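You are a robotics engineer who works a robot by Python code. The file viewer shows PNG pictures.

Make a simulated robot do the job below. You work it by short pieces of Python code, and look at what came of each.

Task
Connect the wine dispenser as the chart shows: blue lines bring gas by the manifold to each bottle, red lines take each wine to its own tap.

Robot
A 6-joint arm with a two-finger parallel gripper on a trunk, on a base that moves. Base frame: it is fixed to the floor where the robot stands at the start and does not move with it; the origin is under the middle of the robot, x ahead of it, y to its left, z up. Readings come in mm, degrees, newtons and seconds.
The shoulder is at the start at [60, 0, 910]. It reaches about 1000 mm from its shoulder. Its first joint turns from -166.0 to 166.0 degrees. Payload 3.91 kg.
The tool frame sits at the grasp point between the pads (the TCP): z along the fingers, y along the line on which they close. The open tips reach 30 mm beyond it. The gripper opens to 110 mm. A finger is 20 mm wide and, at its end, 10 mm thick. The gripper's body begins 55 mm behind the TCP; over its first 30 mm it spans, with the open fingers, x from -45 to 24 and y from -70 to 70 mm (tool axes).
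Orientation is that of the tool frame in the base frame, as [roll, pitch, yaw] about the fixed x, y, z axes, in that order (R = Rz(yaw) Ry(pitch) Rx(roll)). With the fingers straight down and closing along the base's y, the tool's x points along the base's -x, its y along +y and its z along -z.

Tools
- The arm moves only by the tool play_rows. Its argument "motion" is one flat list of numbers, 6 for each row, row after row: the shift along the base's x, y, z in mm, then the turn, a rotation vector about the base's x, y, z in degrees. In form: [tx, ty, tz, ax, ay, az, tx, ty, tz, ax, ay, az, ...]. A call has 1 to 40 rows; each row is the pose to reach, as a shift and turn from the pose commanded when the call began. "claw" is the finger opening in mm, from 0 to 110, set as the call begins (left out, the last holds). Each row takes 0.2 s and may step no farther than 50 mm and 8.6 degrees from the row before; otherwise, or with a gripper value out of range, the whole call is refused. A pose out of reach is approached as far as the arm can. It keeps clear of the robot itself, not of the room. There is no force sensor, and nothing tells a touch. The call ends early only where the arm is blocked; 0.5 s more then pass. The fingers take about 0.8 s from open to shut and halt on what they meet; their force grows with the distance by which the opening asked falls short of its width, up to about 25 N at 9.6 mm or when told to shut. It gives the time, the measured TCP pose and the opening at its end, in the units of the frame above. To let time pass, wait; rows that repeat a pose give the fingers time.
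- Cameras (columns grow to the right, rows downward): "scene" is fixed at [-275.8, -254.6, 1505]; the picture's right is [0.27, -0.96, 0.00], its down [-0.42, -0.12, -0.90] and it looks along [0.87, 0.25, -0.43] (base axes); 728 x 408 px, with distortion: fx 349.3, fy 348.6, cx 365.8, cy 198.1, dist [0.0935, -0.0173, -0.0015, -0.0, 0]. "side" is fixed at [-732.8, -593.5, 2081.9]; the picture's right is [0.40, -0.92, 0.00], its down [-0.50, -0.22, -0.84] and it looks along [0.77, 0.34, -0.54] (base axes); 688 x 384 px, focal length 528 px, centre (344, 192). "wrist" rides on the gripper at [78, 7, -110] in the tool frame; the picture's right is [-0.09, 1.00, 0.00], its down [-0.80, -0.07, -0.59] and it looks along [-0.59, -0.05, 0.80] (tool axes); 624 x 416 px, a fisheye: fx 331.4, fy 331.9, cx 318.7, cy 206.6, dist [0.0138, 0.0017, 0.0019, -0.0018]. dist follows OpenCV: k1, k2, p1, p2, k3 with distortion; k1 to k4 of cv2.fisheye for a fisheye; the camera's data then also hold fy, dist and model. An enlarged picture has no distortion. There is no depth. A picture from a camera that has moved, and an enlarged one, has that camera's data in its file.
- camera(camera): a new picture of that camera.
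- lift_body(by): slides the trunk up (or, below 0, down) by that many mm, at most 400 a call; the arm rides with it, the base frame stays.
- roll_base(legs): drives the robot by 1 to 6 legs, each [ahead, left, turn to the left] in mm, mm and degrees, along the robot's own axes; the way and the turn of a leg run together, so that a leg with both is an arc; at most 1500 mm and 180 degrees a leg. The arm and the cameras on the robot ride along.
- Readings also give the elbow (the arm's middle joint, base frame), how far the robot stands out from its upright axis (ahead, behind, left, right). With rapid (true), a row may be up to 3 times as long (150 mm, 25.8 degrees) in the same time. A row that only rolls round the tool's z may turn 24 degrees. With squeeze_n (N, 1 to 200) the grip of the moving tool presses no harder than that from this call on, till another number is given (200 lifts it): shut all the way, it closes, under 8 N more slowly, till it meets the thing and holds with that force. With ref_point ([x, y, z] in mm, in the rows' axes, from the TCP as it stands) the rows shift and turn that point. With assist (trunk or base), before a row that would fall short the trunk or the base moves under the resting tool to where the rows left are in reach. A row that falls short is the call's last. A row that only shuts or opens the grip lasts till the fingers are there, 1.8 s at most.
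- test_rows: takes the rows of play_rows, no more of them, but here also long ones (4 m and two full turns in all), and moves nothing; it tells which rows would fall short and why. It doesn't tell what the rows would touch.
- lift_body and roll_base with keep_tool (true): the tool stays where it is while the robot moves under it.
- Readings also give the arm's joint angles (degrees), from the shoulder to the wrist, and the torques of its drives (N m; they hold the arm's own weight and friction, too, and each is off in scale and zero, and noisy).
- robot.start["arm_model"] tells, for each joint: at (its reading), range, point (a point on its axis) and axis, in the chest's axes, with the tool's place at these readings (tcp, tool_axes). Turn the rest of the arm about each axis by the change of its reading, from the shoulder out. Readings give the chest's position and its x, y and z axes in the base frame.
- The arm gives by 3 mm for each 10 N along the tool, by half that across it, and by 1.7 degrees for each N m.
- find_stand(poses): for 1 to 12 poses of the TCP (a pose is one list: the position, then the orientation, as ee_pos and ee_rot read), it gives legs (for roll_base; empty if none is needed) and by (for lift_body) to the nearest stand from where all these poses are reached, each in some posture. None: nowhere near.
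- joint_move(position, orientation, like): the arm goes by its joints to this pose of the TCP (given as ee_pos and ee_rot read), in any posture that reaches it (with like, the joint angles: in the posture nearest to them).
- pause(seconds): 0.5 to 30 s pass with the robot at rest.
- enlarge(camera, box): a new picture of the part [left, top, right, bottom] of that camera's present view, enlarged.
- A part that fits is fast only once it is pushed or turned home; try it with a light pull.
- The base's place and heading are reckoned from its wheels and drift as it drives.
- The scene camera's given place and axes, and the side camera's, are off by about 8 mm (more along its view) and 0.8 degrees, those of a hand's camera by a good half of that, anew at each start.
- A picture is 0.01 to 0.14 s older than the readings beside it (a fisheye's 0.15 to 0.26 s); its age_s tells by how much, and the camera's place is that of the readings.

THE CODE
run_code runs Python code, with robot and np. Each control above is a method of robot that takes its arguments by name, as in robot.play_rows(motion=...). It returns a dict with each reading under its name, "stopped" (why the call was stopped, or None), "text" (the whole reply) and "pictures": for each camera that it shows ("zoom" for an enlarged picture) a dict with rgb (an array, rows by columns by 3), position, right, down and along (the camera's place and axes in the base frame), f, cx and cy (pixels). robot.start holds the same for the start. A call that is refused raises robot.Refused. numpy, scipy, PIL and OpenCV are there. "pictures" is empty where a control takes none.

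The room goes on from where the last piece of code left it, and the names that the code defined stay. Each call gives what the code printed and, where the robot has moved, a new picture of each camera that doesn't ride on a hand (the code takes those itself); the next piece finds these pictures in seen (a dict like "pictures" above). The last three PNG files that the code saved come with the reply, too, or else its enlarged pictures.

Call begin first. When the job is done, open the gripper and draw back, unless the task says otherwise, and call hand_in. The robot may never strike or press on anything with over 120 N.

Request:
begin()

```text
The code runs in /workdir/runs/start0.
clock: 0.0
ee_pos: [477.5, 536.8, 998.7]
ee_rot: [180.0, 0.0, 180.0]
finger_gap: 110.0
joint angles: [-57.5, 52.6, 0.0, 30.4, 0.0, 97.0, 57.5]
joint torques: [0.19, -26.38, -0.73, -9.15, -1.06, -0.04, 0.08]
elbow: [229.3, 262.4, 1210.7]
trunk travel left (down, up): [-325.0, 215.0]
robot x, y, heading: [2.2, 0.2, 0.1]
stands out: [528.0, 280.0, 619.0, 280.0]
chest position: [1.5, 1.3, 910.2]
chest axes: [[1.0, 0.0, -0.0009], [0.0, 1.0, -0.002], [0.0009, 0.002, 1.0]]
at 0 s; pictures: scene, side
```

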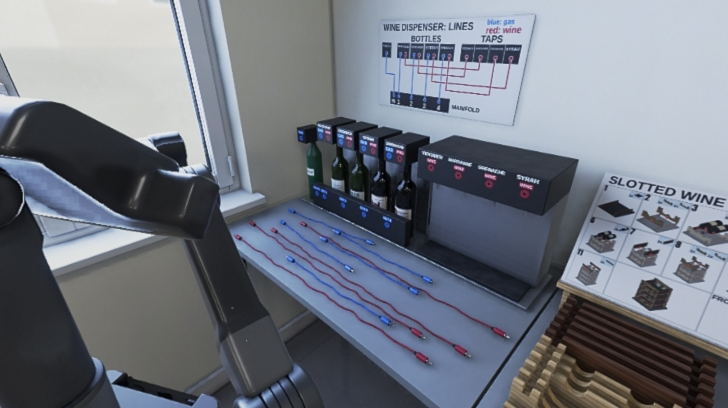

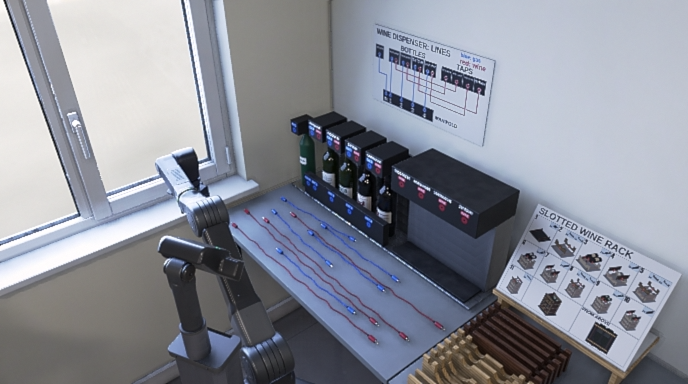

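```python
print(robot.start.keys())
print(robot.start['arm_model'])
print(robot.start['text'])
from PIL import Image
def save(p,name):
    Image.fromarray(p['rgb']).save(name)
r=robot.enlarge(camera='scene',box=[370,5,545,135]); save(r['pictures']['zoom'],'a.png'); print({k:v for k,v in r['pictures']['zoom'].items() if k!='rgb'}, r['pictures']['zoom']['rgb'].shape)
r=robot.enlarge(camera='scene',box=[285,105,445,255]); save(r['pictures']['zoom'],'b.png')
r=robot.enlarge(camera='scene',box=[220,190,530,380]); save(r['pictures']['zoom'],'c.png')
```

```text
dict_keys(['stopped', 'text', 'clock', 'ee_pos', 'ee_rot', 'finger_gap', 'joint angles', 'joint torques', 'elbow', 'trunk travel left (down, up)', 'robot x, y, heading', 'stands out', 'chest position', 'chest axes', 'pictures', 'arm_model'])
{'at': [-57.51, 52.57, 0.0, 30.38, 0.03, 97.0, 57.52], 'range': [[-164.0, 164.0], [-84.0, 118.0], [0.0, 0.0], [2.0, 152.0], [-164.0, 164.0], [-115.0, 115.0], [-172.0, 172.0]], 'point': [[59.4, -1.5, -179.8], [59.2, -1.8, 0.2], [114.2, 84.4, 78.8], [226.0, 260.0, 301.9], [290.8, 361.7, 266.7], [476.2, 531.6, 297.2], [476.2, 531.8, 227.2]], 'axis': [[0.0009, 0.002, -1.0], [-0.8435, 0.5371, 0.0003], [0.0, 0.0, 0.0], [-0.8435, 0.5371, 0.0003], [0.533, 0.8369, 0.1248], [-0.8435, 0.5371, 0.0008], [0.0009, 0.003, -1.0]], 'slides': [False, False, False, False, False, False, False], 'tcp': [476.4, 532.2, 92.2], 'tool_axes': [[-1.0, 0.0, -0.0009], [0.0, 1.0, 0.003], [0.0009, 0.003, -1.0]]}
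clock: 0.0
ee_pos: [477.5, 536.8, 998.7]
ee_rot: [180.0, 0.0, 180.0]
finger_gap: 110.0
joint angles: [-57.5, 52.6, 0.0, 30.4, 0.0, 97.0, 57.5]
joint torques: [0.19, -26.38, -0.73, -9.15, -1.06, -0.04, 0.08]
elbow: [229.3, 262.4, 1210.7]
trunk travel left (down, up): [-325.0, 215.0]
robot x, y, heading: [2.2, 0.2, 0.1]
stands out: [528.0, 280.0, 619.0, 280.0]
chest position: [1.5, 1.3, 910.2]
chest axes: [[1.0, 0.0, -0.0009], [0.0, 1.0, -0.002], [0.0009, 0.002, 1.0]]
{'position': array([-275.8, -254.6, 1505. ]), 'right': array([ 0.274 , -0.9617,  0.    ]), 'down': array([-0.4163, -0.1186, -0.9014]), 'along': array([ 0.8669,  0.247 , -0.4329]), 'f': 1126.9, 'cx': 75.4, 'cy': 607.1, 'age_s': 0.022} (409, 728, 3)
at 0 s; pictures: a.png, b.png, c.png
```

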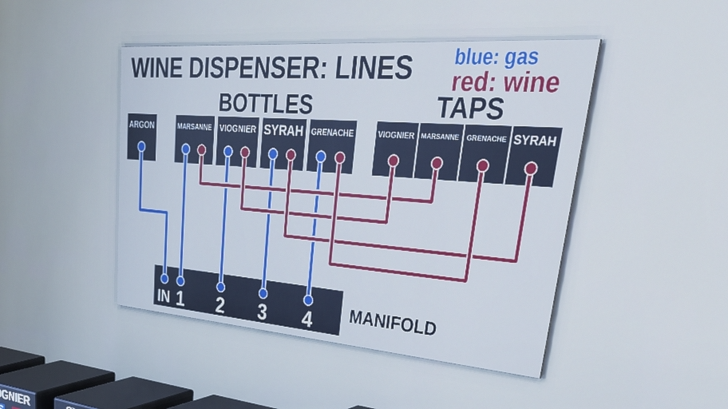

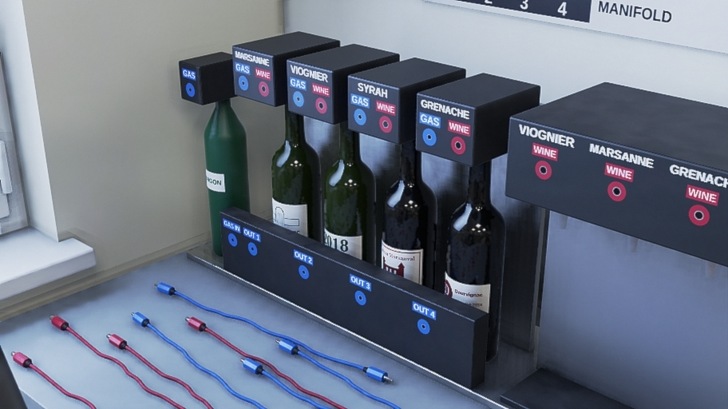

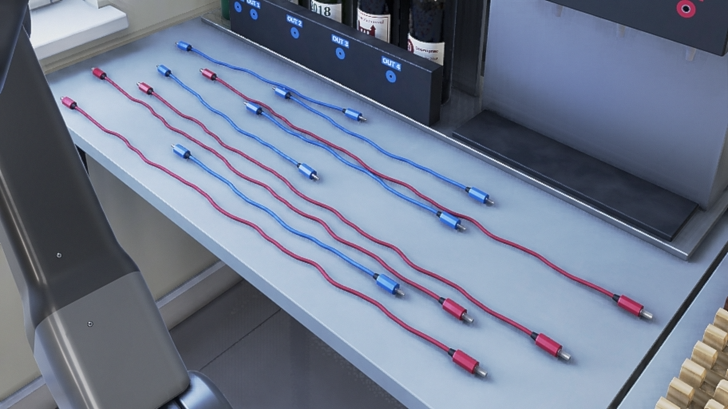

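```python
import cv2
from scipy.spatial.transform import Rotation as Rot
r=robot.camera(camera='wrist'); p=r['pictures']['wrist']; print({k:v for k,v in p.items() if k!='rgb'}); save(p,'a.png')
print({k:v for k,v in robot.start['pictures']['scene'].items() if k!='rgb'})
print({k:v for k,v in robot.start['pictures']['side'].items() if k!='rgb'})
r=robot.enlarge(camera='side',box=[220,100,530,360]); save(r['pictures']['zoom'],'b.png')
r=robot.enlarge(camera='side',box=[370,15,500,150]); save(r['pictures']['zoom'],'c.png')
```

```text
{'position': array([ 399.5,  542.1, 1109.2]), 'right': array([ 8.92e-02,  9.96e-01, -7.00e-04]), 'down': array([ 0.8017, -0.0713,  0.5934]), 'along': array([ 0.591 , -0.0535, -0.8048]), 'f': 331.4, 'cx': 318.7, 'cy': 206.6, 'fy': 331.9, 'dist': array([ 0.0138,  0.0017,  0.0019, -0.0018]), 'model': 'fisheye', 'age_s': 0.212}
{'position': array([-275.8, -254.6, 1505. ]), 'right': array([ 0.274 , -0.9617,  0.    ]), 'down': array([-0.4163, -0.1186, -0.9014]), 'along': array([ 0.8669,  0.247 , -0.4329]), 'f': 349.3, 'cx': 365.8, 'cy': 198.1, 'fy': 348.6, 'dist': array([ 0.0935, -0.0173, -0.0015, -0.    ,  0.    ]), 'model': 'radial', 'age_s': 0.022}
{'position': array([-732.8, -593.5, 2081.9]), 'right': array([ 0.4008, -0.9162,  0.    ]), 'down': array([-0.4981, -0.2179, -0.8393]), 'along': array([ 0.769 ,  0.3364, -0.5436]), 'f': 527.5, 'cx': 344.0, 'cy': 192.0, 'age_s': 0.05}
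at 0 s; pictures: a.png, b.png, c.png
```

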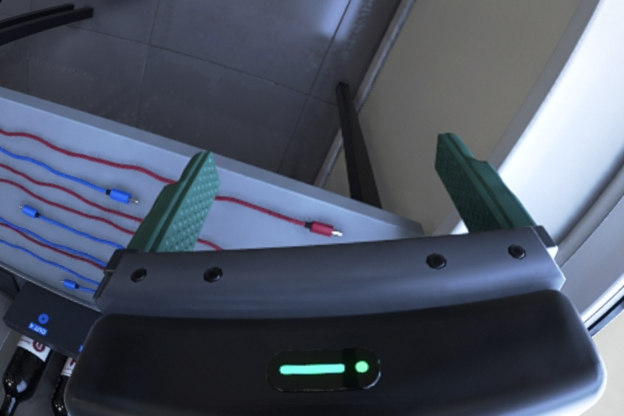

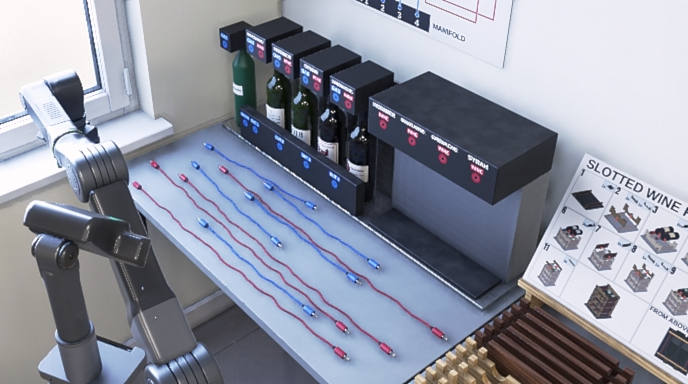

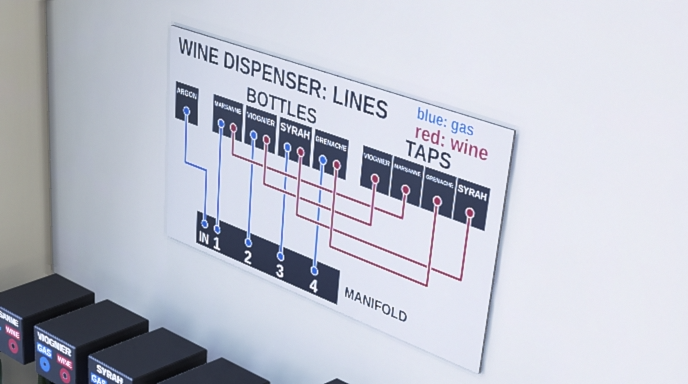

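```python
def ray(p,u,v):
    f=p['f']; fy=p.get('fy',f)
    x=(u-p['cx'])/f; y=(v-p['cy'])/fy
    m=p.get('model')
    if m=='fisheye':
        q=cv2.fisheye.undistortPoints(np.array([[[x,y]]],float),np.eye(3),np.array(p['dist'],float))[0,0]; x,y=q
    elif m is not None:
        q=cv2.undistortPoints(np.array([[[x,y]]],float),np.eye(3),np.array(p['dist'],float))[0,0]; x,y=q
    d=x*np.array(p['right'])+y*np.array(p['down'])+np.array(p['along'])
    return np.array(p['position'],float),d/np.linalg.norm(d)
def proj(p,X):
    X=np.atleast_2d(np.array(X,float))-p['position']
    c=np.stack([X@p['right'],X@p['down'],X@p['along']],1)
    x=c[:,0]/c[:,2]; y=c[:,1]/c[:,2]
    m=p.get('model')
    if m=='fisheye':
        rr=np.hypot(c[:,0],c[:,1]); th=np.arctan2(rr,c[:,2]); k=p['dist']
        td=th*(1+k[0]*th**2+k[1]*th**4+k[2]*th**6+k[3]*th**8)
        x=c[:,0]/np.maximum(rr,1e-9)*td; y=c[:,1]/np.maximum(rr,1e-9)*td
    elif m is not None:
        k1,k2,p1,p2,k3=p['dist']; r2=x*x+y*y; s=1+k1*r2+k2*r2**2+k3*r2**3
        x,y=x*s+2*p1*x*y+p2*(r2+2*x*x), y*s+p1*(r2+2*y*y)+2*p2*x*y
    return np.stack([x*p['f']+p['cx'],y*p.get('fy',p['f'])+p['cy']],1).squeeze()
def tri(rays):
    A=np.zeros((3,3)); b=np.zeros(3)
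    for o,d in rays:
        M=np.eye(3)-np.outer(d,d); A+=M; b+=M@o
    X=np.linalg.solve(A,b)
    return X,[round(float(np.linalg.norm(np.cross(X-o,d))),2) for o,d in rays]
def onplane(p,u,v,ax,val):
    o,d=ray(p,u,v); return o+d*(val-o[ax])/d[ax]
np.set_printoptions(precision=1,suppress=True,linewidth=150)
zb=robot.enlarge(camera='scene',box=[285,105,445,255])['pictures']['zoom']
zc=robot.enlarge(camera='scene',box=[220,190,530,380])['pictures']['zoom']
zs=robot.enlarge(camera='side',box=[220,100,530,360])['pictures']['zoom']
for n,a,b in [('argon',(190,89),(224,44)),('gren wine',(458,145),(349,103)),('out4',(423,326),(335,184)),('in',(233,240),(245,122)),('tapV',(543,170),(384,124)),('tapG',(699,215),(443,157))]:
    print(n,tri([ray(zb,*a),ray(zs,*b)]))
for n,a,b in [('r1L',(68,102),(137,185)),('r1R',(465,361),(340,353)),('r4R',(630,305),(438,332)),('b L',(184,46),(208,146))]:
    print(n,tri([ray(zc,*a),ray(zs,*b)]))
```

```text
argon (array([1000.3,  388.6, 1105.9]), [3.8, 3.8])
gren wine (array([ 792.4,  -61.7, 1130.7]), [2.86, 2.86])
out4 (array([817.9, -21.7, 861.4]), [1.41, 1.41])
in (array([992. , 329.5, 866.5]), [2.72, 2.72])
tapV (array([ 733.5, -168.9, 1131.7]), [2.77, 2.77])
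tapG (array([ 649. , -330. , 1134.3]), [5.35, 5.35])
r1L (array([640.1, 482.1, 830.2]), [1.13, 1.13])
r1R (array([ 346. , -217.9,  789.8]), [3.28, 3.28])
r4R (array([ 473. , -396.6,  801.8]), [5.69, 5.69])
b L (array([917.6, 416.7, 804.1]), [2.69, 2.69])
at 0 s; pictures: 008_zoom.png, 009_zoom.png, 010_zoom.png
```

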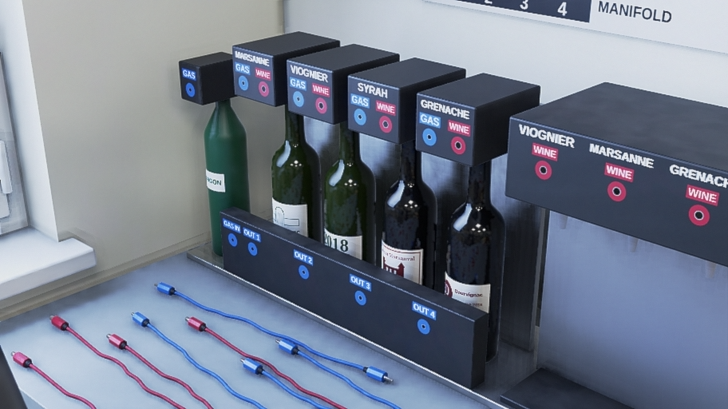

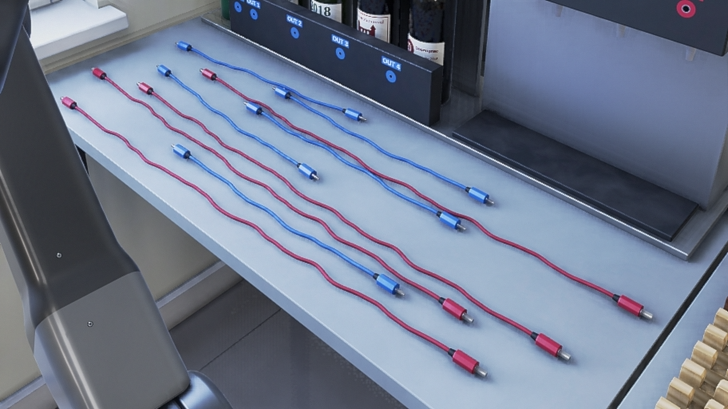

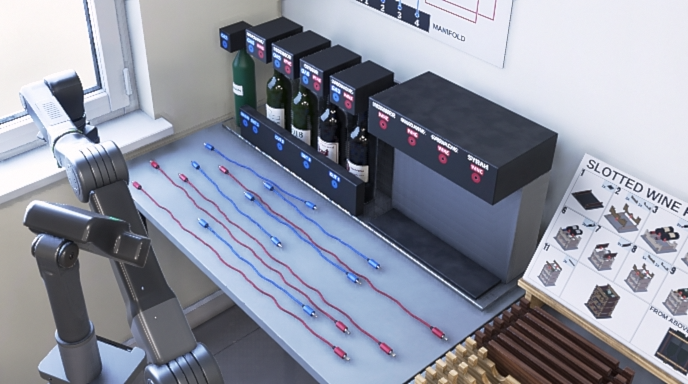

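```python
import time
S={}
def upd(r):
    S['r']=r; S['p']=np.array(r['ee_pos'],float); S['R']=Rot.from_euler('xyz',r['ee_rot'],degrees=True).as_matrix()
    return r
upd(robot.start)
PSI=-26.0
def TR():
    return Rot.from_euler('z',PSI,degrees=True).as_matrix()
def B(n,l,z): return TR()@np.array([n,l,z],float)
def T(X): return np.array(X,float)@TR()
def ori(phi,a,flip=False):
    # phi: heading in table frame (0 = toward dispenser), a: fingers' angle below horizontal
    ph=np.radians(phi+PSI); a=np.radians(a)
    d=np.array([np.cos(ph),np.sin(ph),0]); up=np.array([0,0,1.])
    z=np.cos(a)*d-np.sin(a)*up; x=-np.sin(a)*d-np.cos(a)*up
    if flip: x=-x
    return np.stack([x,np.cross(z,x),z],1)
def mkrows(p,R,step=40,astep=7.5,p0=None,R0=None,hold=0):
    p0=S['p'] if p0 is None else p0; R0=S['R'] if R0 is None else R0
    dp=np.array(p)-p0; rv=Rot.from_matrix(R@R0.T).as_rotvec(degrees=True)
    n=int(max(1,np.ceil(np.linalg.norm(dp)/step),np.ceil(np.linalg.norm(rv)/astep)))
    rows=[list(dp*(i+1)/n)+list(rv*(i+1)/n) for i in range(n)]
    return rows+[rows[-1]]*hold
def flat(rows): return [float(x) for r in rows for x in r]
def st():
    r=S['r']; print('T',T(S['p']),'gap',r['finger_gap'],'j',r['joint angles'],'stop',r['stopped'],'t',r['clock'])
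def goto(p,R=None,claw=None,step=40,astep=7.5,hold=0,**kw):
    R=S['R'] if R is None else R
    rows=mkrows(p,R,step,astep,hold=hold)
    assert len(rows)<=40,len(rows)
    if claw is not None: kw['claw']=claw
    r=upd(robot.play_rows(motion=flat(rows),**kw))
    e=np.linalg.norm(S['p']-p)
    if r['stopped'] or e>4: print('!! stopped',r['stopped'],'err',S['p']-p)
    return r
def wpic(name=None):
    r=robot.camera(camera='wrist'); p=r['pictures']['wrist']
    p['tp']=S['p'].copy(); p['tR']=S['R'].copy()
    if name: Image.fromarray(p['rgb']).resize((1248,832),Image.BICUBIC).save(name)
    return p
for uv in [(75,137),(410,405),(50,72),(690,260),(205,20)]:
    print(T(onplane(zc,*uv,2,790)))
r=upd(robot.lift_body(by=180)); print(r['text'])
print(robot.test_rows(motion=flat(mkrows(B(380,200,1150),ori(0,90))))['text'])
```

```text
[343.8 671.5 790. ]
[317.7 -34.5 790. ]
[425.8 899.3 790. ]
[ 729.7 -176.1  790. ]
[762.8 859.7 790. ]
clock: 2.7
ee_pos: [479.1, 537.1, 1176.4]
ee_rot: [180.0, -0.1, 180.0]
finger_gap: 110.0
joint angles: [-57.4, 52.6, 0.0, 30.2, 0.0, 97.2, 57.5]
joint torques: [0.5, -27.48, 0.15, -9.12, -1.08, 0.13, 0.11]
elbow: [229.2, 263.2, 1388.9]
trunk travel left (down, up): [-505.0, 35.0]
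robot x, y, heading: [2.2, 0.2, 0.1]
stands out: [529.0, 280.0, 619.0, 280.0]
chest position: [1.8, 2.1, 1088.6]
chest axes: [[1.0, 0.0, -0.0009], [0.0, 1.0, -0.002], [0.0009, 0.002, 1.0]]
every row is in reach
at 3 s; pictures: scene, side
```

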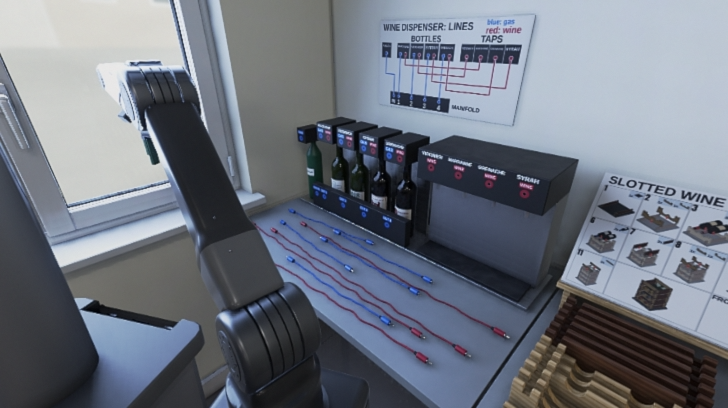

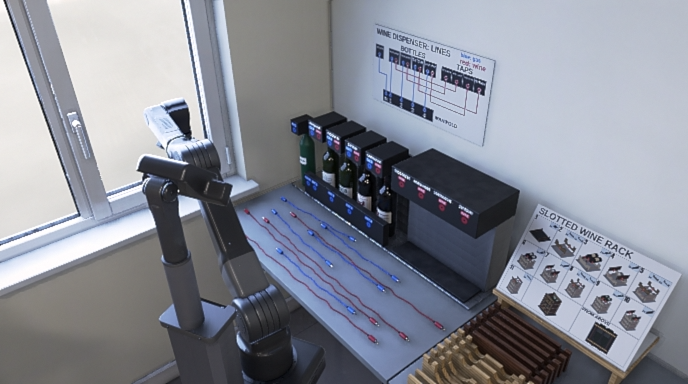

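```python
goto(B(380,200,1150),ori(0,90)); st()
w1=wpic('a.png')
goto(B(380,200,1150),ori(0,110)); st()
w2=wpic('b.png')
```

```text
!! stopped None err [-3.5 -1.8  8.2]
T [ 377.6  196.9 1158.2] gap 110.0 j [-11.9, 10.8, 0.0, 97.0, 0.2, 71.9, 37.6] stop None t 6.0
T [ 379.3  201.2 1146.7] gap 110.0 j [-6.4, 20.6, 0.0, 87.4, 10.4, 89.4, 31.0] stop None t 7.7
at 8 s; pictures: scene, side, a.png, b.png
```

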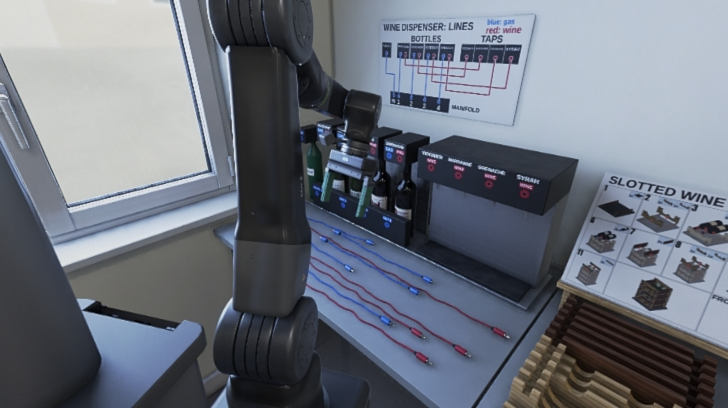

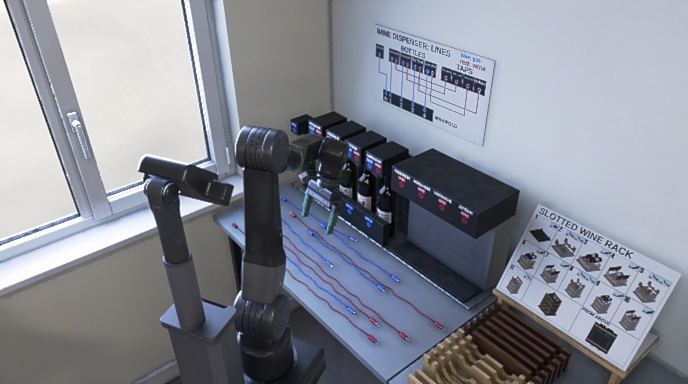

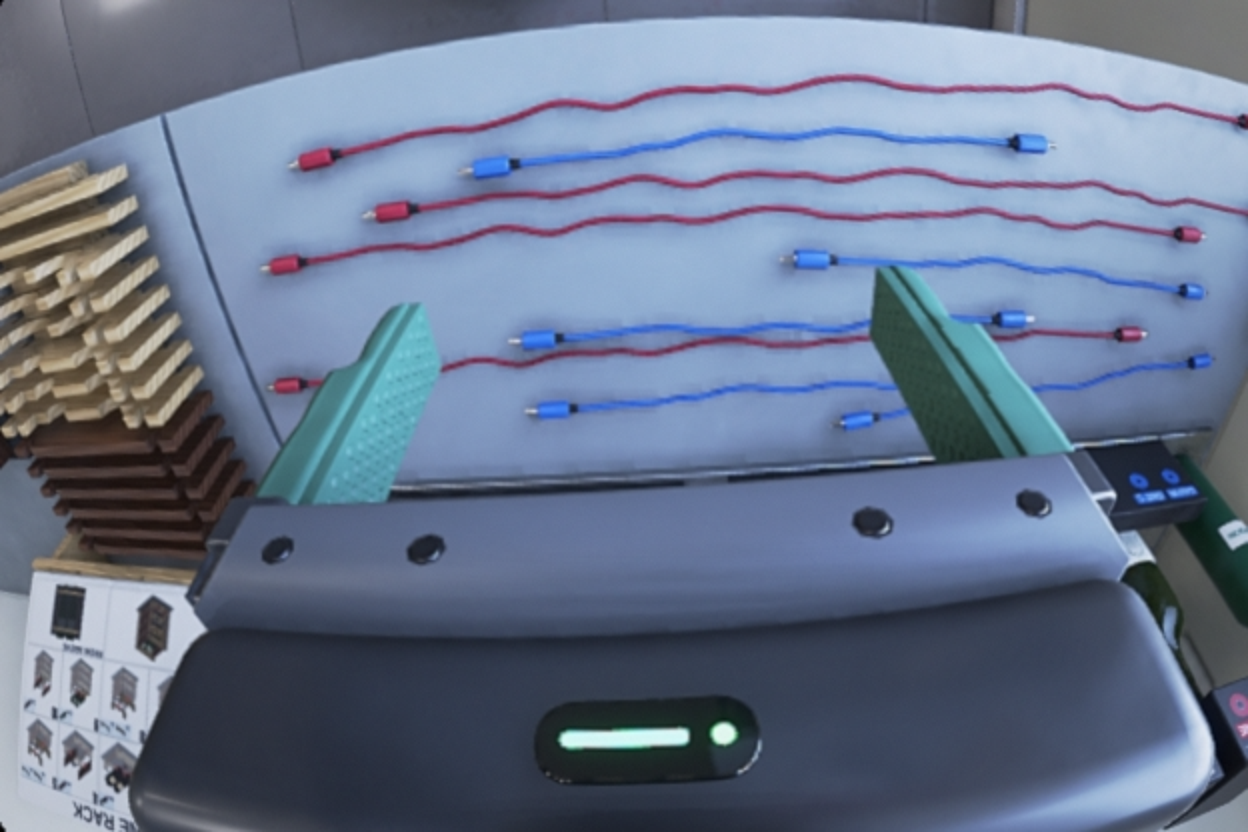

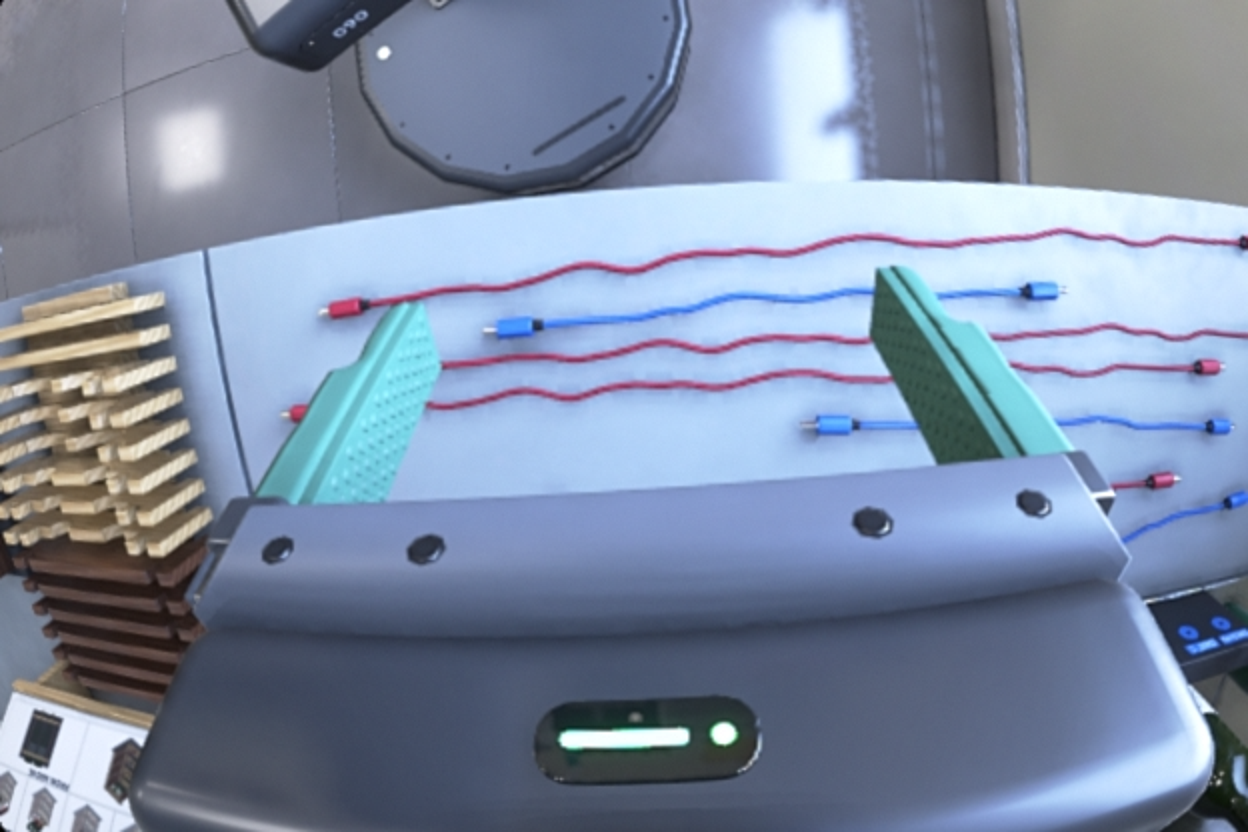

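```python
for uv in [(81,58),(380,8),(600,34)]: print(T(onplane(w1,*uv,2,790)))
r=upd(robot.roll_base(legs=[[0,0,-26],[-10,340,0]])); print(r['text']); st()
w1=wpic('a.png')
```

```text
[ 317.8 -184.7  790. ]
[323.3 287.4 790. ]
[327.2 687.  790. ]
clock: 11.3
ee_pos: [532.1, 136.9, 1146.0]
ee_rot: [-179.6, -20.1, 127.8]
finger_gap: 110.0
joint angles: [-6.3, 20.6, 0.0, 87.4, 10.4, 89.3, 30.9]
joint torques: [-0.63, -14.12, 0.14, -7.6, -0.76, 0.34, 0.08]
elbow: [293.2, 253.4, 1507.1]
trunk travel left (down, up): [-504.0, 36.0]
robot x, y, heading: [139.8, 312.0, -25.8]
stands out: [543.0, 280.0, 280.0, 280.0]
chest position: [141.6, 313.9, 1090.4]
chest axes: [[0.8995, -0.4369, -0.0007], [0.4369, 0.8995, 0.0005], [0.0004, -0.0007, 1.0]]
T [ 418.2  356.3 1146. ] gap 110.0 j [-6.3, 20.6, 0.0, 87.4, 10.4, 89.3, 30.9] stop None t 11.3
at 11 s; pictures: scene, side, a.png
```

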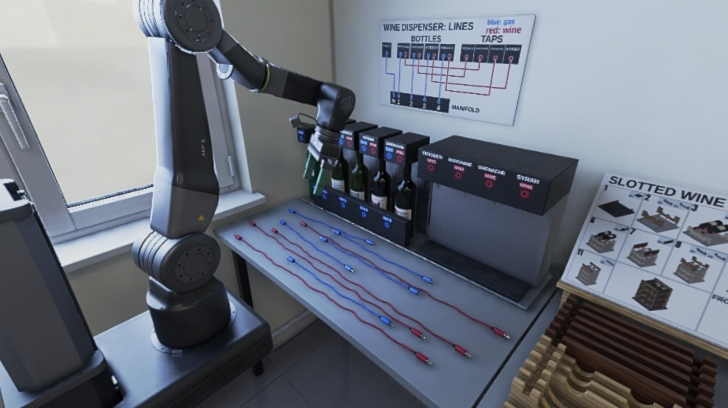

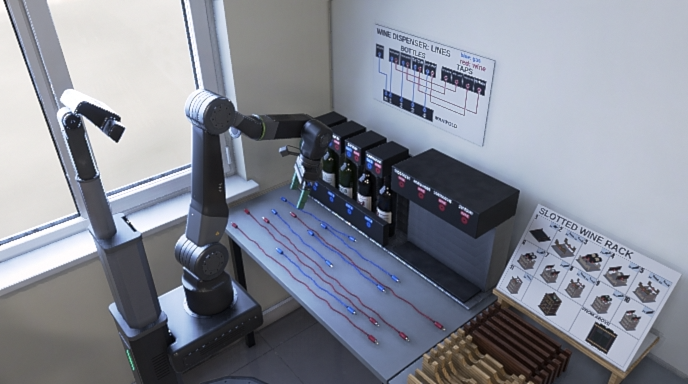

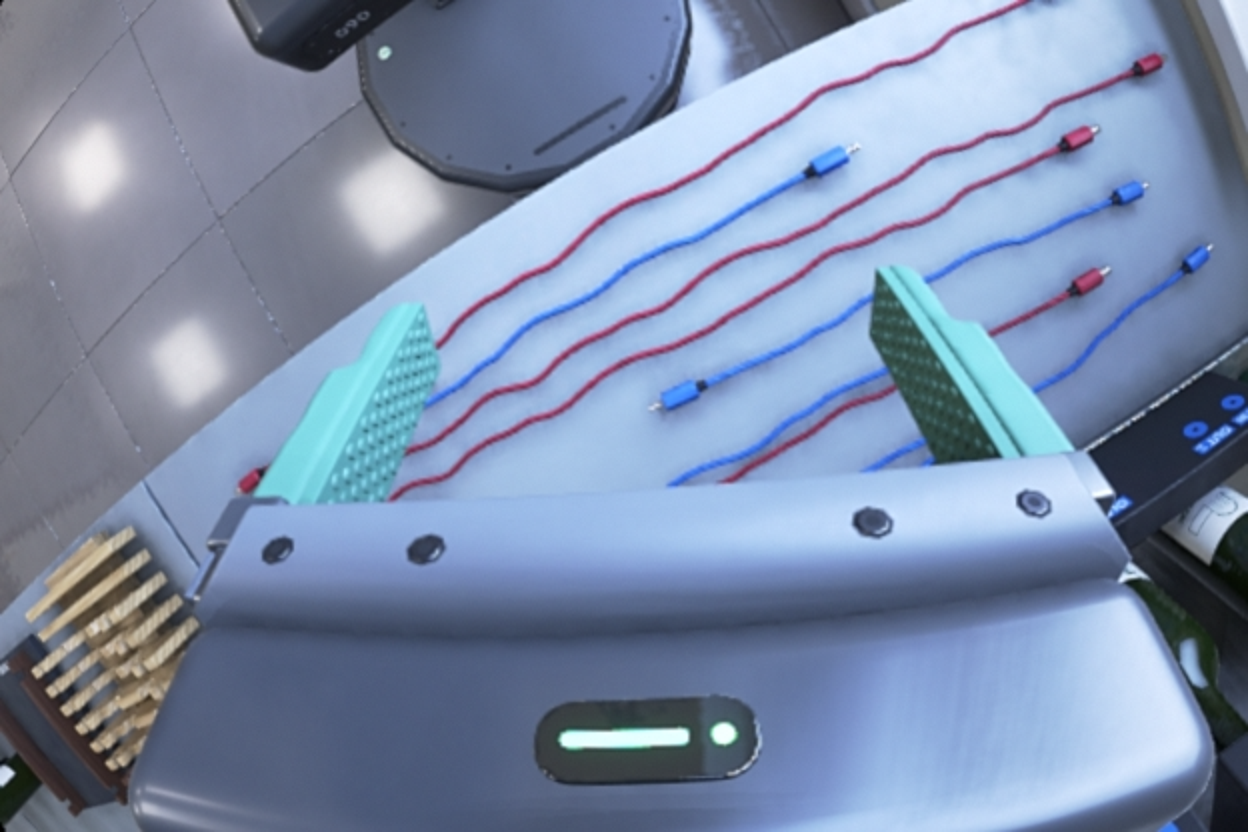

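```python
tp=B(500,500,1080); R=ori(0,35)
goto(tp,R); st(); print(S['p']-tp, Rot.from_matrix(S['R']@R.T).as_rotvec(degrees=True))
upd(robot.pause(seconds=1.5)); print(S['p']-tp, Rot.from_matrix(S['R']@R.T).as_rotvec(degrees=True))
for i in range(3):
    goto(tp,R); print(S['p']-tp, Rot.from_matrix(S['R']@R.T).as_rotvec(degrees=True), S['r']['clock'],S['r']['chest position'])
w1=wpic('a.png')
```

```text
T [ 499.1  500.9 1081.6] gap 110.0 j [-20.0, 23.5, 0.0, 122.9, -139.3, 25.2, 154.0] stop None t 14.2
[-0.4  1.2  1.6] [0.1 0.  0.3]
[-0.3  1.1  1.8] [0.1 0.  0.3]
[-0.8  0.2 -0.4] [ 0.1  0.2 -0.2] 16.3 [141.2, 316.4, 1089.3]
[-0.4  0.1  0. ] [-0.4  0.1  0.1] 16.8 [141.1, 316.3, 1089.3]
[ 1.1  0.7 -1.2] [ 0.3 -0.5 -0.3] 17.3 [141.2, 316.4, 1089.3]
at 17 s; pictures: scene, side, a.png
```

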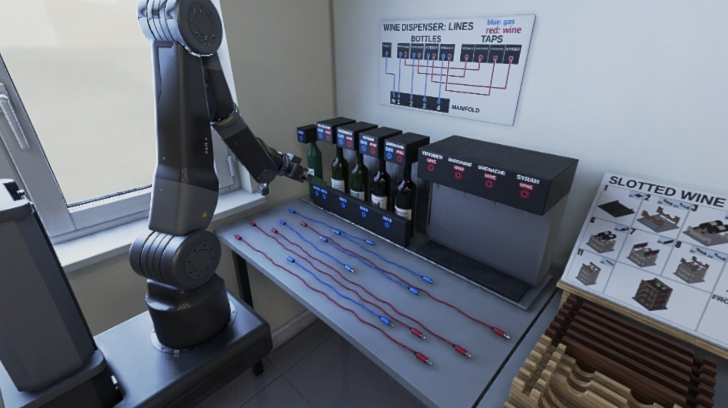

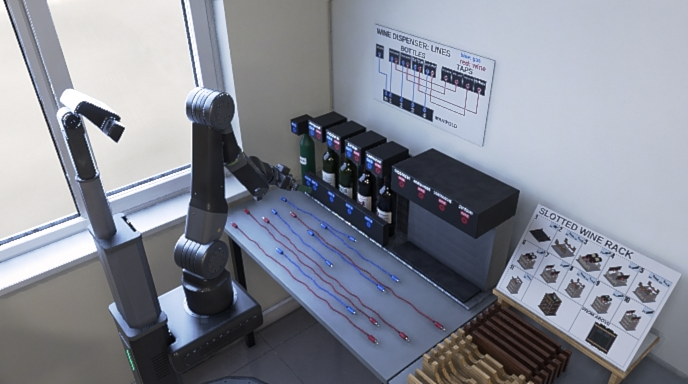

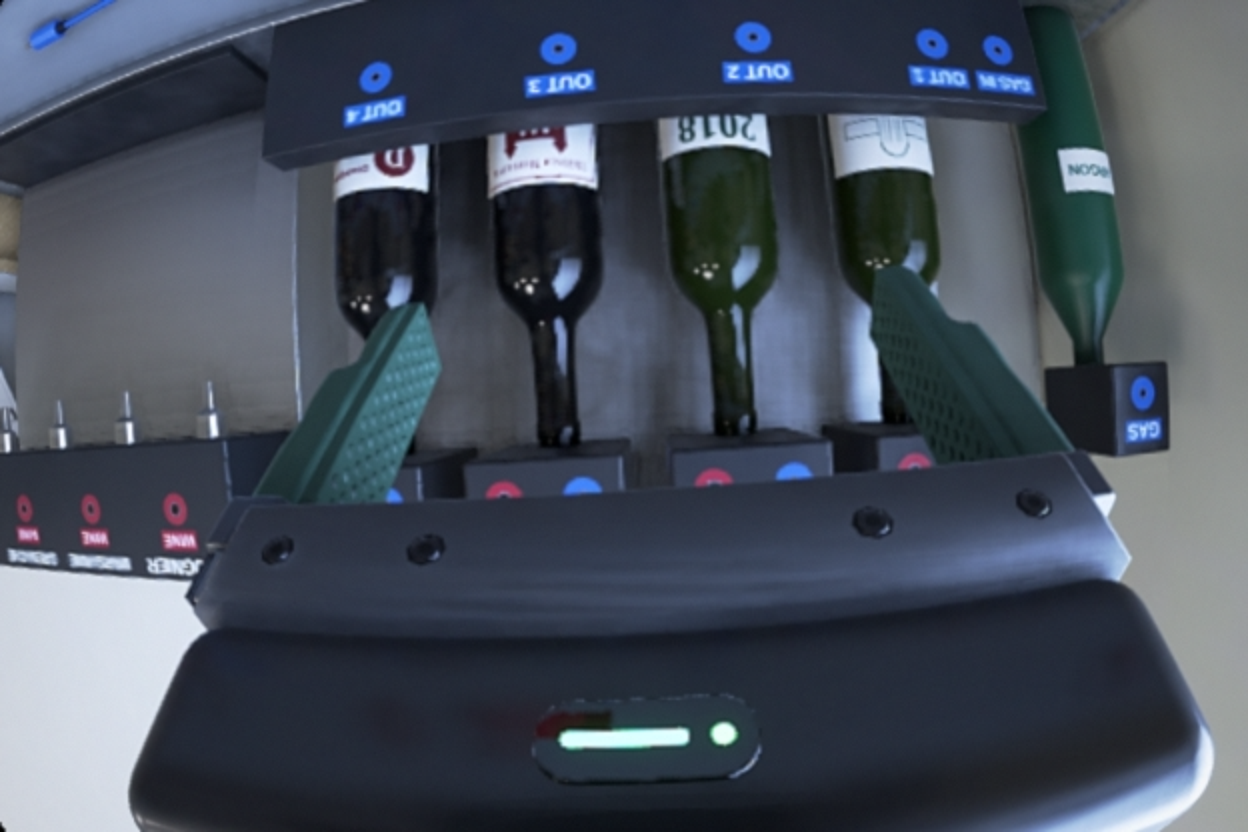

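```python
AM=robot.start['arm_model']; JI=[0,1,3,4,5,6]
def fk(q,chest=None):
    Rm=np.eye(3); t=np.zeros(3); pts=[]
    for k,i in enumerate(JI):
        ax=np.array(AM['axis'][i]); ax=ax/np.linalg.norm(ax); pt=np.array(AM['point'][i])
        pts.append(Rm@pt+t)
        Ri=Rot.from_rotvec(ax*np.radians(q[k]-AM['at'][i])).as_matrix()
        t=Rm@(pt-Ri@pt)+t; Rm=Rm@Ri
    p=Rm@np.array(AM['tcp'])+t; R=Rm@np.array(AM['tool_axes']).T
    C=np.array(S['r']['chest axes']).T; c=np.array(S['r']['chest position'],float)
    if chest is not None: c=c.copy(); c[2]=chest
    return C@p+c, C@R, [C@x+c for x in pts]
def qnow(): return np.array(S['r']['joint angles'])[JI]
from scipy.optimize import least_squares
def ik(p,R,q0,chest=None):
    def f(q):
        a,b,_=fk(q,chest); return np.r_[(a-p),200*Rot.from_matrix(b@R.T).as_rotvec()]
    s=least_squares(f,q0,method='lm'); return s.x,np.linalg.norm(s.fun)
print(fk(qnow())[0],S['p'])
goto(B(500,500,1080),ori(0,75)); st()
print(fk(qnow())[0],S['p'])
r=upd(robot.lift_body(by=-160,keep_tool=True)); st(); print(r['chest position'])
for ch in [800,900,1000]:
  for l in [790,340,-100]:
    for z in [890,1150]:
        q,e=ik(B(700,l,z),ori(0,65),[0,30,90,0,40,0],ch); print(ch,l,z,q,round(e,1))
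```

```text
[ 668.3  231.  1080.8] [ 669.7  230.9 1078.8]
T [ 502.3  501.5 1080. ] gap 110.0 j [-29.9, 25.0, 0.0, 96.4, -10.5, 46.0, 36.1] stop None t 19.7
[ 669.   230.9 1082.5] [ 671.3  230.5 1080. ]
T [ 500.9  499.4 1081.8] gap 110.0 j [-29.9, 15.8, 0.0, 79.9, -8.0, 71.3, 31.4] stop None t 22.7
[141.6, 314.4, 930.0]
800 790 890 [-43.3  62.4  17.8 -17.1  81.6  43.1] 0.0
800 790 1150 [-43.9  59.4 -11.2 -18.7  97.7  33.9] 71.1
800 340 890 [-6.3 36.  62.9 -3.3 56.2  7.6] 0.0
800 340 1150 [ -6.3  41.1  12.1  -2.8 102.    5.2] 0.0
800 -100 890 [ 33.1  60.4  16.1  13.4  82.3 -32.4] 0.0
800 -100 1150 [ 32.9  59.3 -17.   13.7 102.  -24.2] 66.3
900 790 890 [-43.2  63.4  31.9 -18.4  67.1  47.9] 0.0
900 790 1150 [-43.5  65.2 -11.3 -17.9 100.3  35.5] 31.7
900 340 890 [-6.2 41.3 71.4 -4.1 42.6  8.7] 0.0
900 340 1150 [-6.3 34.4 39.9 -2.8 80.9  6.2] 0.0
900 -100 890 [ 33.1  61.9  28.9  14.3  68.5 -35.9] 0.0
900 -100 1150 [ 33.   65.1 -17.   13.7 104.5 -25.6] 26.8
1000 790 890 [-43.1  68.3  38.6 -20.4  56.2  52.2] 0.0
1000 790 1150 [-43.3  67.8  -3.1 -17.   96.4  38.6] 0.0
1000 340 890 [-6.2 49.1 76.2 -5.5 30.  10.4] 0.0
1000 340 1150 [-6.3 34.3 55.9 -3.  65.   7. ] 0.0
1000 -100 890 [ 33.2  66.9  34.8  15.7  58.  -39.1] 0.0
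1000 -100 1150 [ 33.1  63.5   0.5  13.3  94.5 -29.5] 0.0
at 23 s; pictures: scene, side
```

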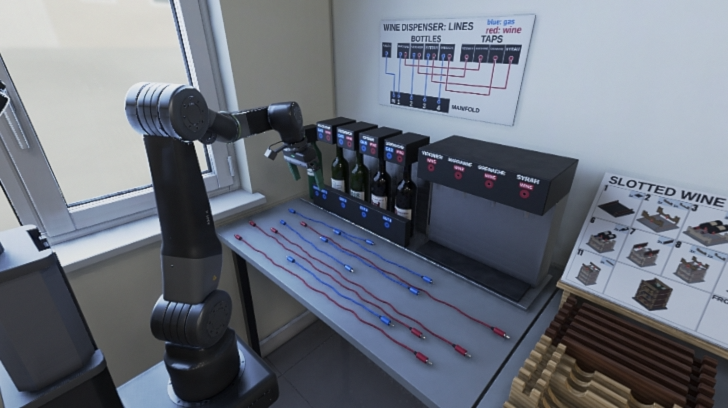

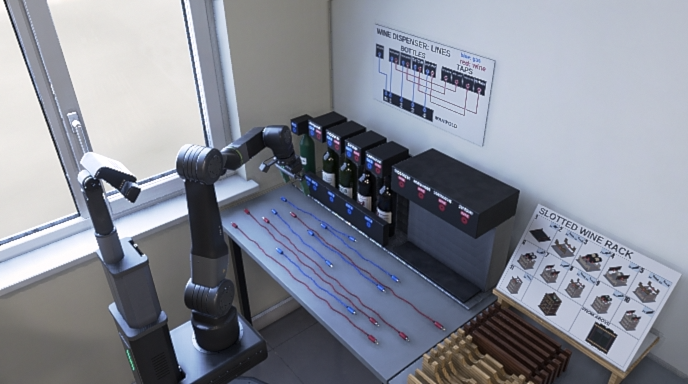

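```python
r=upd(robot.roll_base(legs=[[55,0,0]])); st(); print(r['robot x, y, heading'],r['stands out'])
r=upd(robot.lift_body(by=50)); st()
CAL=[]
def look(n,l,z,phi,a,flip=False,name=None):
    goto(B(n,l,z),ori(phi,a,flip),step=45,astep=8)
    upd(robot.pause(seconds=0.5))
    p=wpic(name); CAL.append(p); return p
look(600,650,1000,0,65,name='a.png'); st()
look(600,450,960,0,60,name='b.png'); st()
look(580,600,1180,0,55,name='c.png'); st()
```

```text
T [ 555.9  501.1 1079.2] gap 110.0 j [-29.9, 15.9, 0.0, 80.0, -8.0, 71.3, 31.4] stop None t 24.0
[188.0, 289.2, -26.0] [541.0, 280.0, 280.0, 280.0]
T [ 556.7  498.8 1131.4] gap 110.0 j [-29.9, 15.8, 0.0, 79.7, -7.9, 71.6, 31.4] stop None t 25.2
T [601.8 651.8 999.4] gap 110.0 j [-43.4, 33.2, 0.0, 82.3, -22.8, 48.0, 56.1] stop None t 27.2
T [602.4 447.6 961. ] gap 110.0 j [-22.6, 25.7, 0.0, 104.6, -28.5, 24.0, 46.4] stop None t 29.1
!! stopped None err [-2.2  8.5  1. ]
T [ 574.3  606.3 1181. ] gap 110.0 j [-44.0, 17.1, 0.0, 78.1, -27.1, 61.1, 52.7] stop None t 31.2
at 31 s; pictures: scene, side, a.png, b.png, c.png
```

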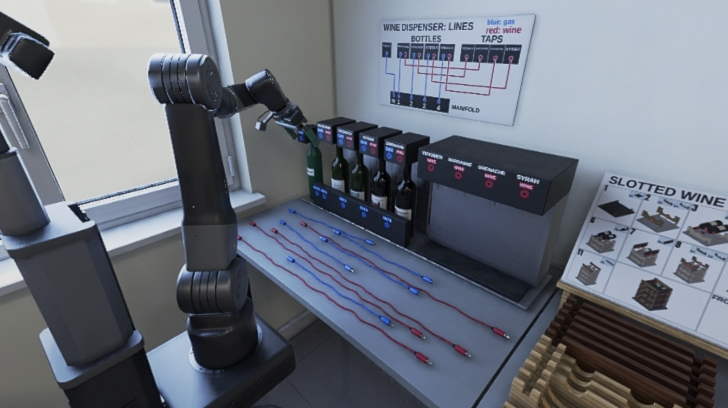

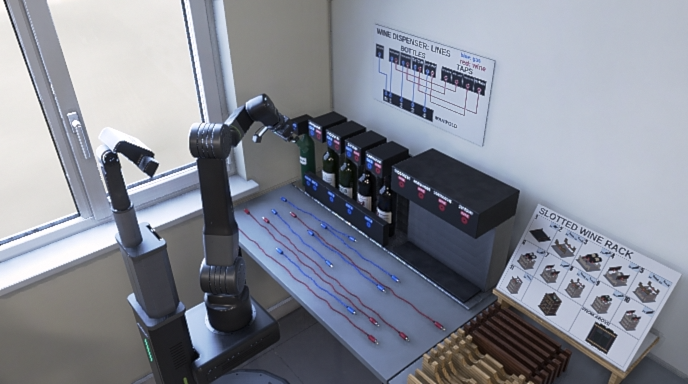

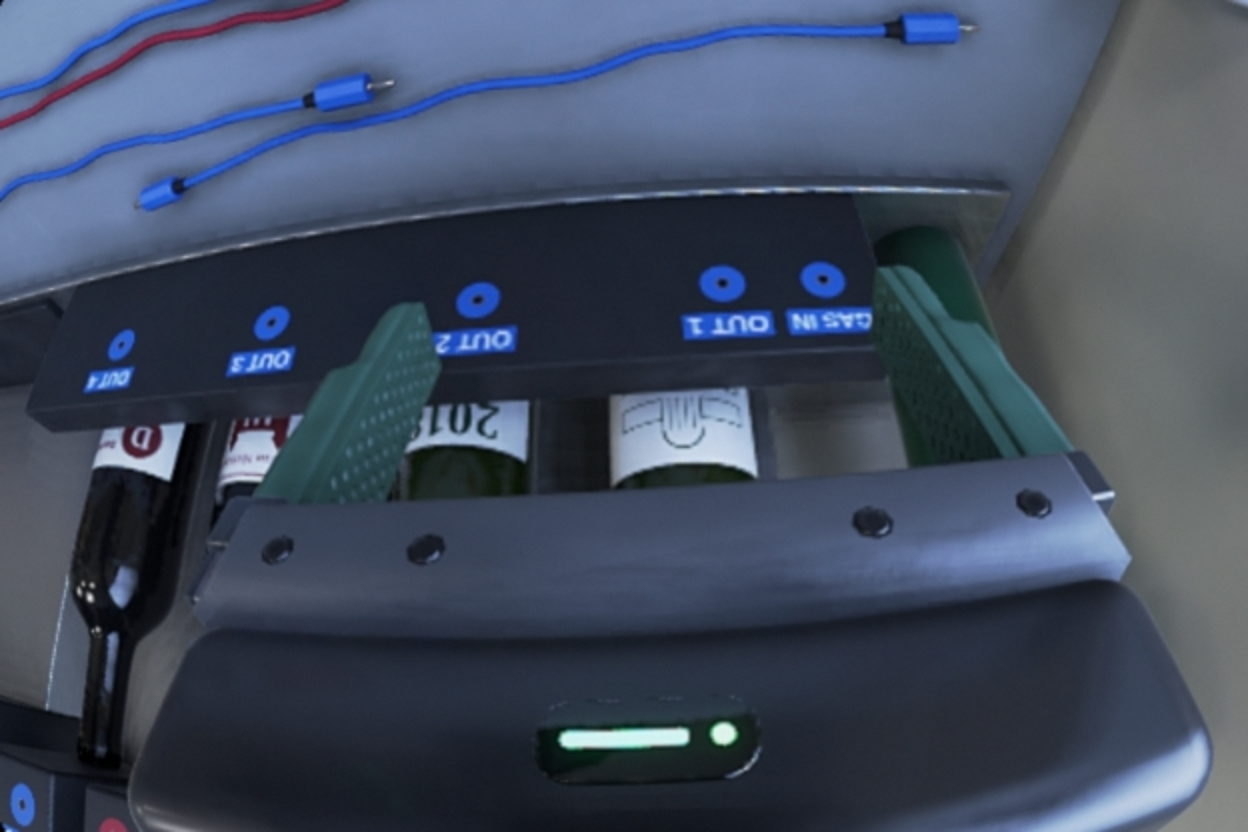

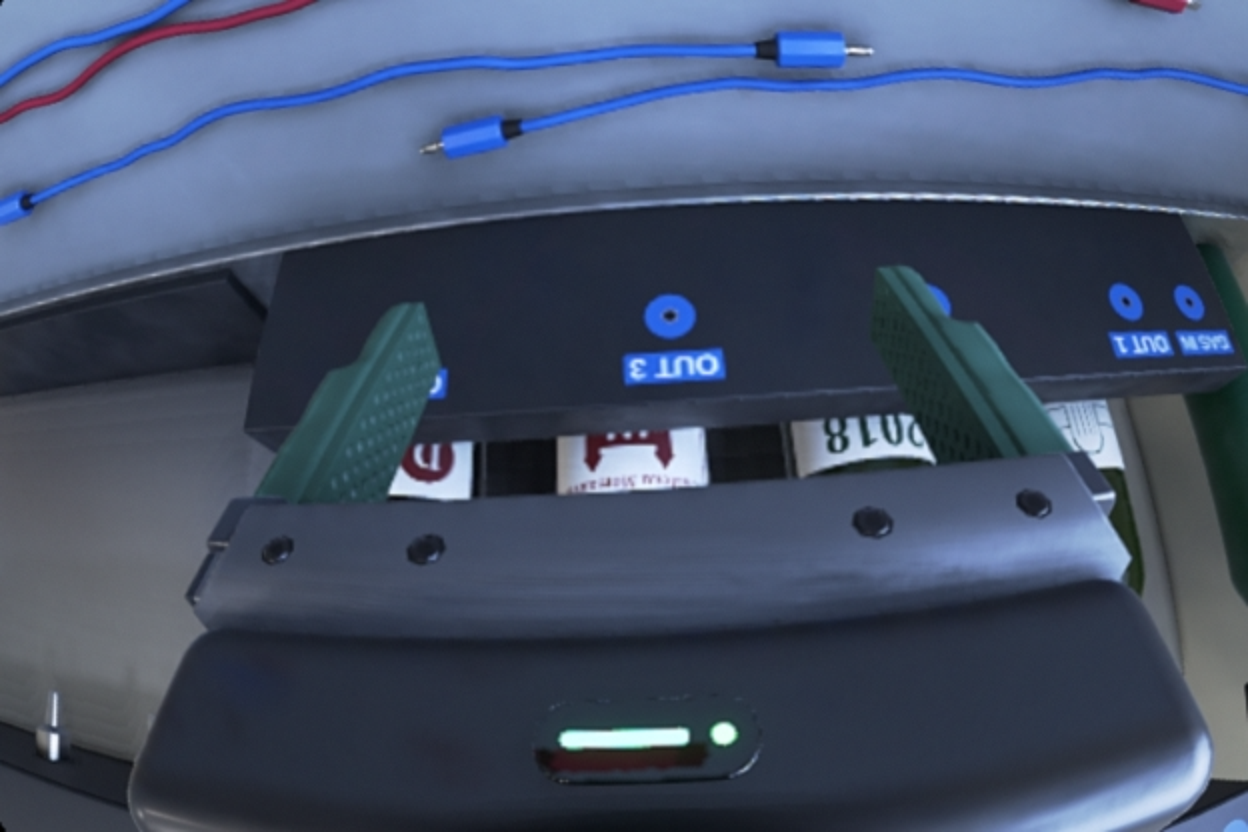

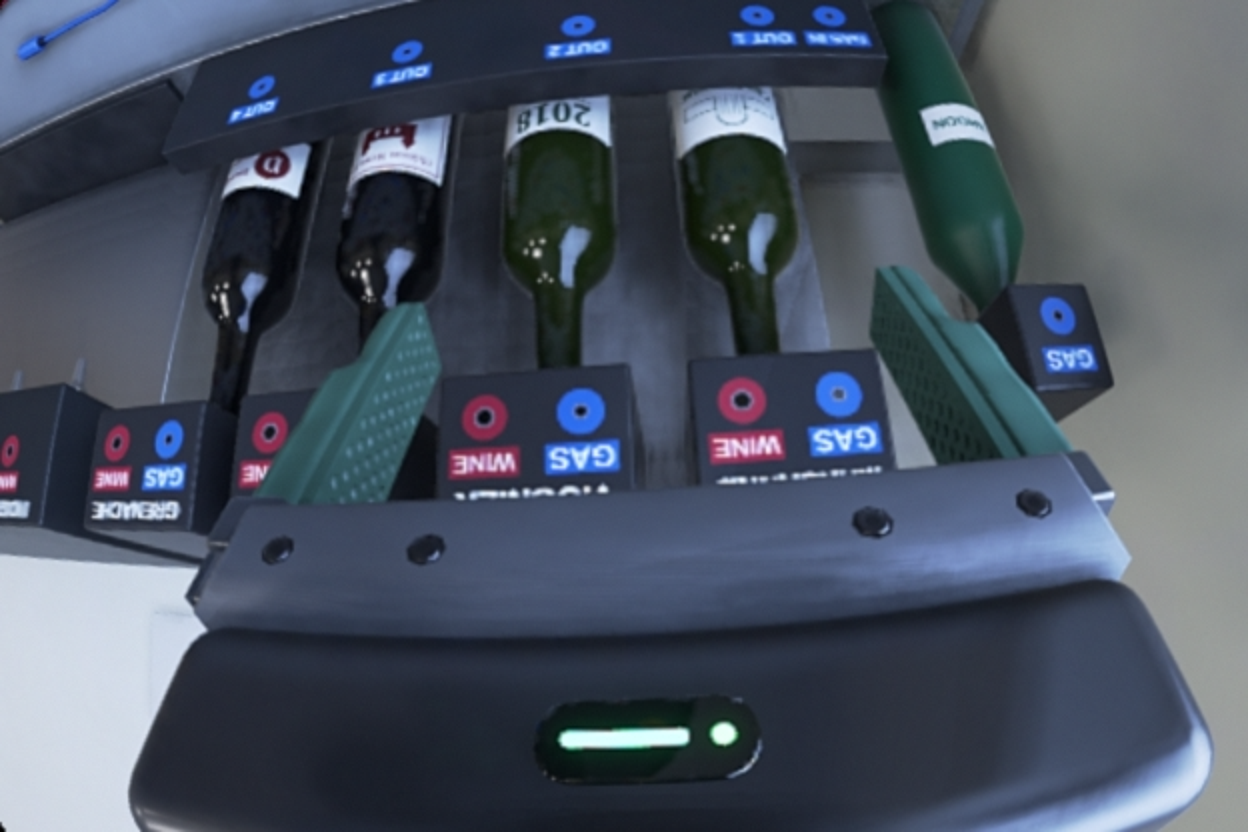

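```python
z=robot.enlarge(camera='wrist',box=[335,170,440,240])['pictures']['zoom']; save(z,'a.png')
look(610,700,1180,10,62); st()
look(640,620,1200,25,70); st()
look(620,500,1190,-25,60); st()
look(640,380,1200,0,70); st()
look(600,300,1180,25,55); st()
look(600,170,1190,0,60,name='b.png'); st()
look(610,30,1190,-15,62); st()
look(600,0,1180,20,55); st()
look(540,120,1180,-25,50); st()
look(520,350,1150,0,60); st()
look(620,340,950,0,70); st()
look(640,450,860,0,90); st()
z=robot.enlarge(camera='wrist',box=[250,30,460,170])['pictures']['zoom']; save(z,'c.png')
```

```text
T [ 609.7  696.7 1178.3] gap 110.0 j [-46.0, 29.1, 0.0, 58.8, -17.4, 69.7, 38.5] stop None t 32.7
T [ 640.9  619.2 1198.8] gap 110.0 j [-34.3, 28.9, 0.0, 51.4, -3.1, 79.8, 9.3] stop None t 34.2
!! stopped None err [-2.4 -0.4  3.4]
T [ 618.   498.9 1191.9] gap 110.0 j [-32.3, 20.3, 0.0, 70.5, -25.9, 73.6, 61.3] stop None t 37.3
T [ 643.1  380.4 1200.8] gap 110.0 j [-12.2, 20.3, 0.0, 63.1, -4.2, 77.1, 12.7] stop None t 39.3
T [ 596.7  300.5 1181. ] gap 110.0 j [4.5, 10.7, 0.0, 77.5, 18.5, 61.9, -33.8] stop None t 41.9
T [ 599.9  169.1 1186.8] gap 110.0 j [15.4, 15.0, 0.0, 72.0, 8.5, 64.1, -17.0] stop None t 43.8
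!! stopped None err [ 2.9 -2.   2.3]
T [ 613.5   29.7 1192.4] gap 110.0 j [27.6, 25.0, 0.0, 58.1, 6.3, 69.5, -13.5] stop None t 46.2
T [ 599.7   -0.1 1179.3] gap 110.0 j [39.1, 30.0, 0.0, 51.2, 30.2, 80.3, -59.1] stop None t 48.2
T [ 540.7  122.  1178.6] gap 110.0 j [17.2, 6.4, 0.0, 88.8, -7.4, 45.6, 11.0] stop None t 51.1
T [ 519.6  353.4 1149.5] gap 110.0 j [-13.4, 0.3, 0.0, 96.0, -8.0, 54.2, 16.4] stop None t 53.3
T [623.  337.7 948.1] gap 110.0 j [-7.5, 29.3, 0.0, 94.0, -4.6, 36.9, 10.6] stop None t 55.4
T [640.4 448.5 861.6] gap 110.0 j [-17.9, 45.8, 0.0, 78.6, -0.4, 55.8, 18.5] stop None t 57.7
at 58 s; pictures: scene, side, a.png, b.png, c.png
```

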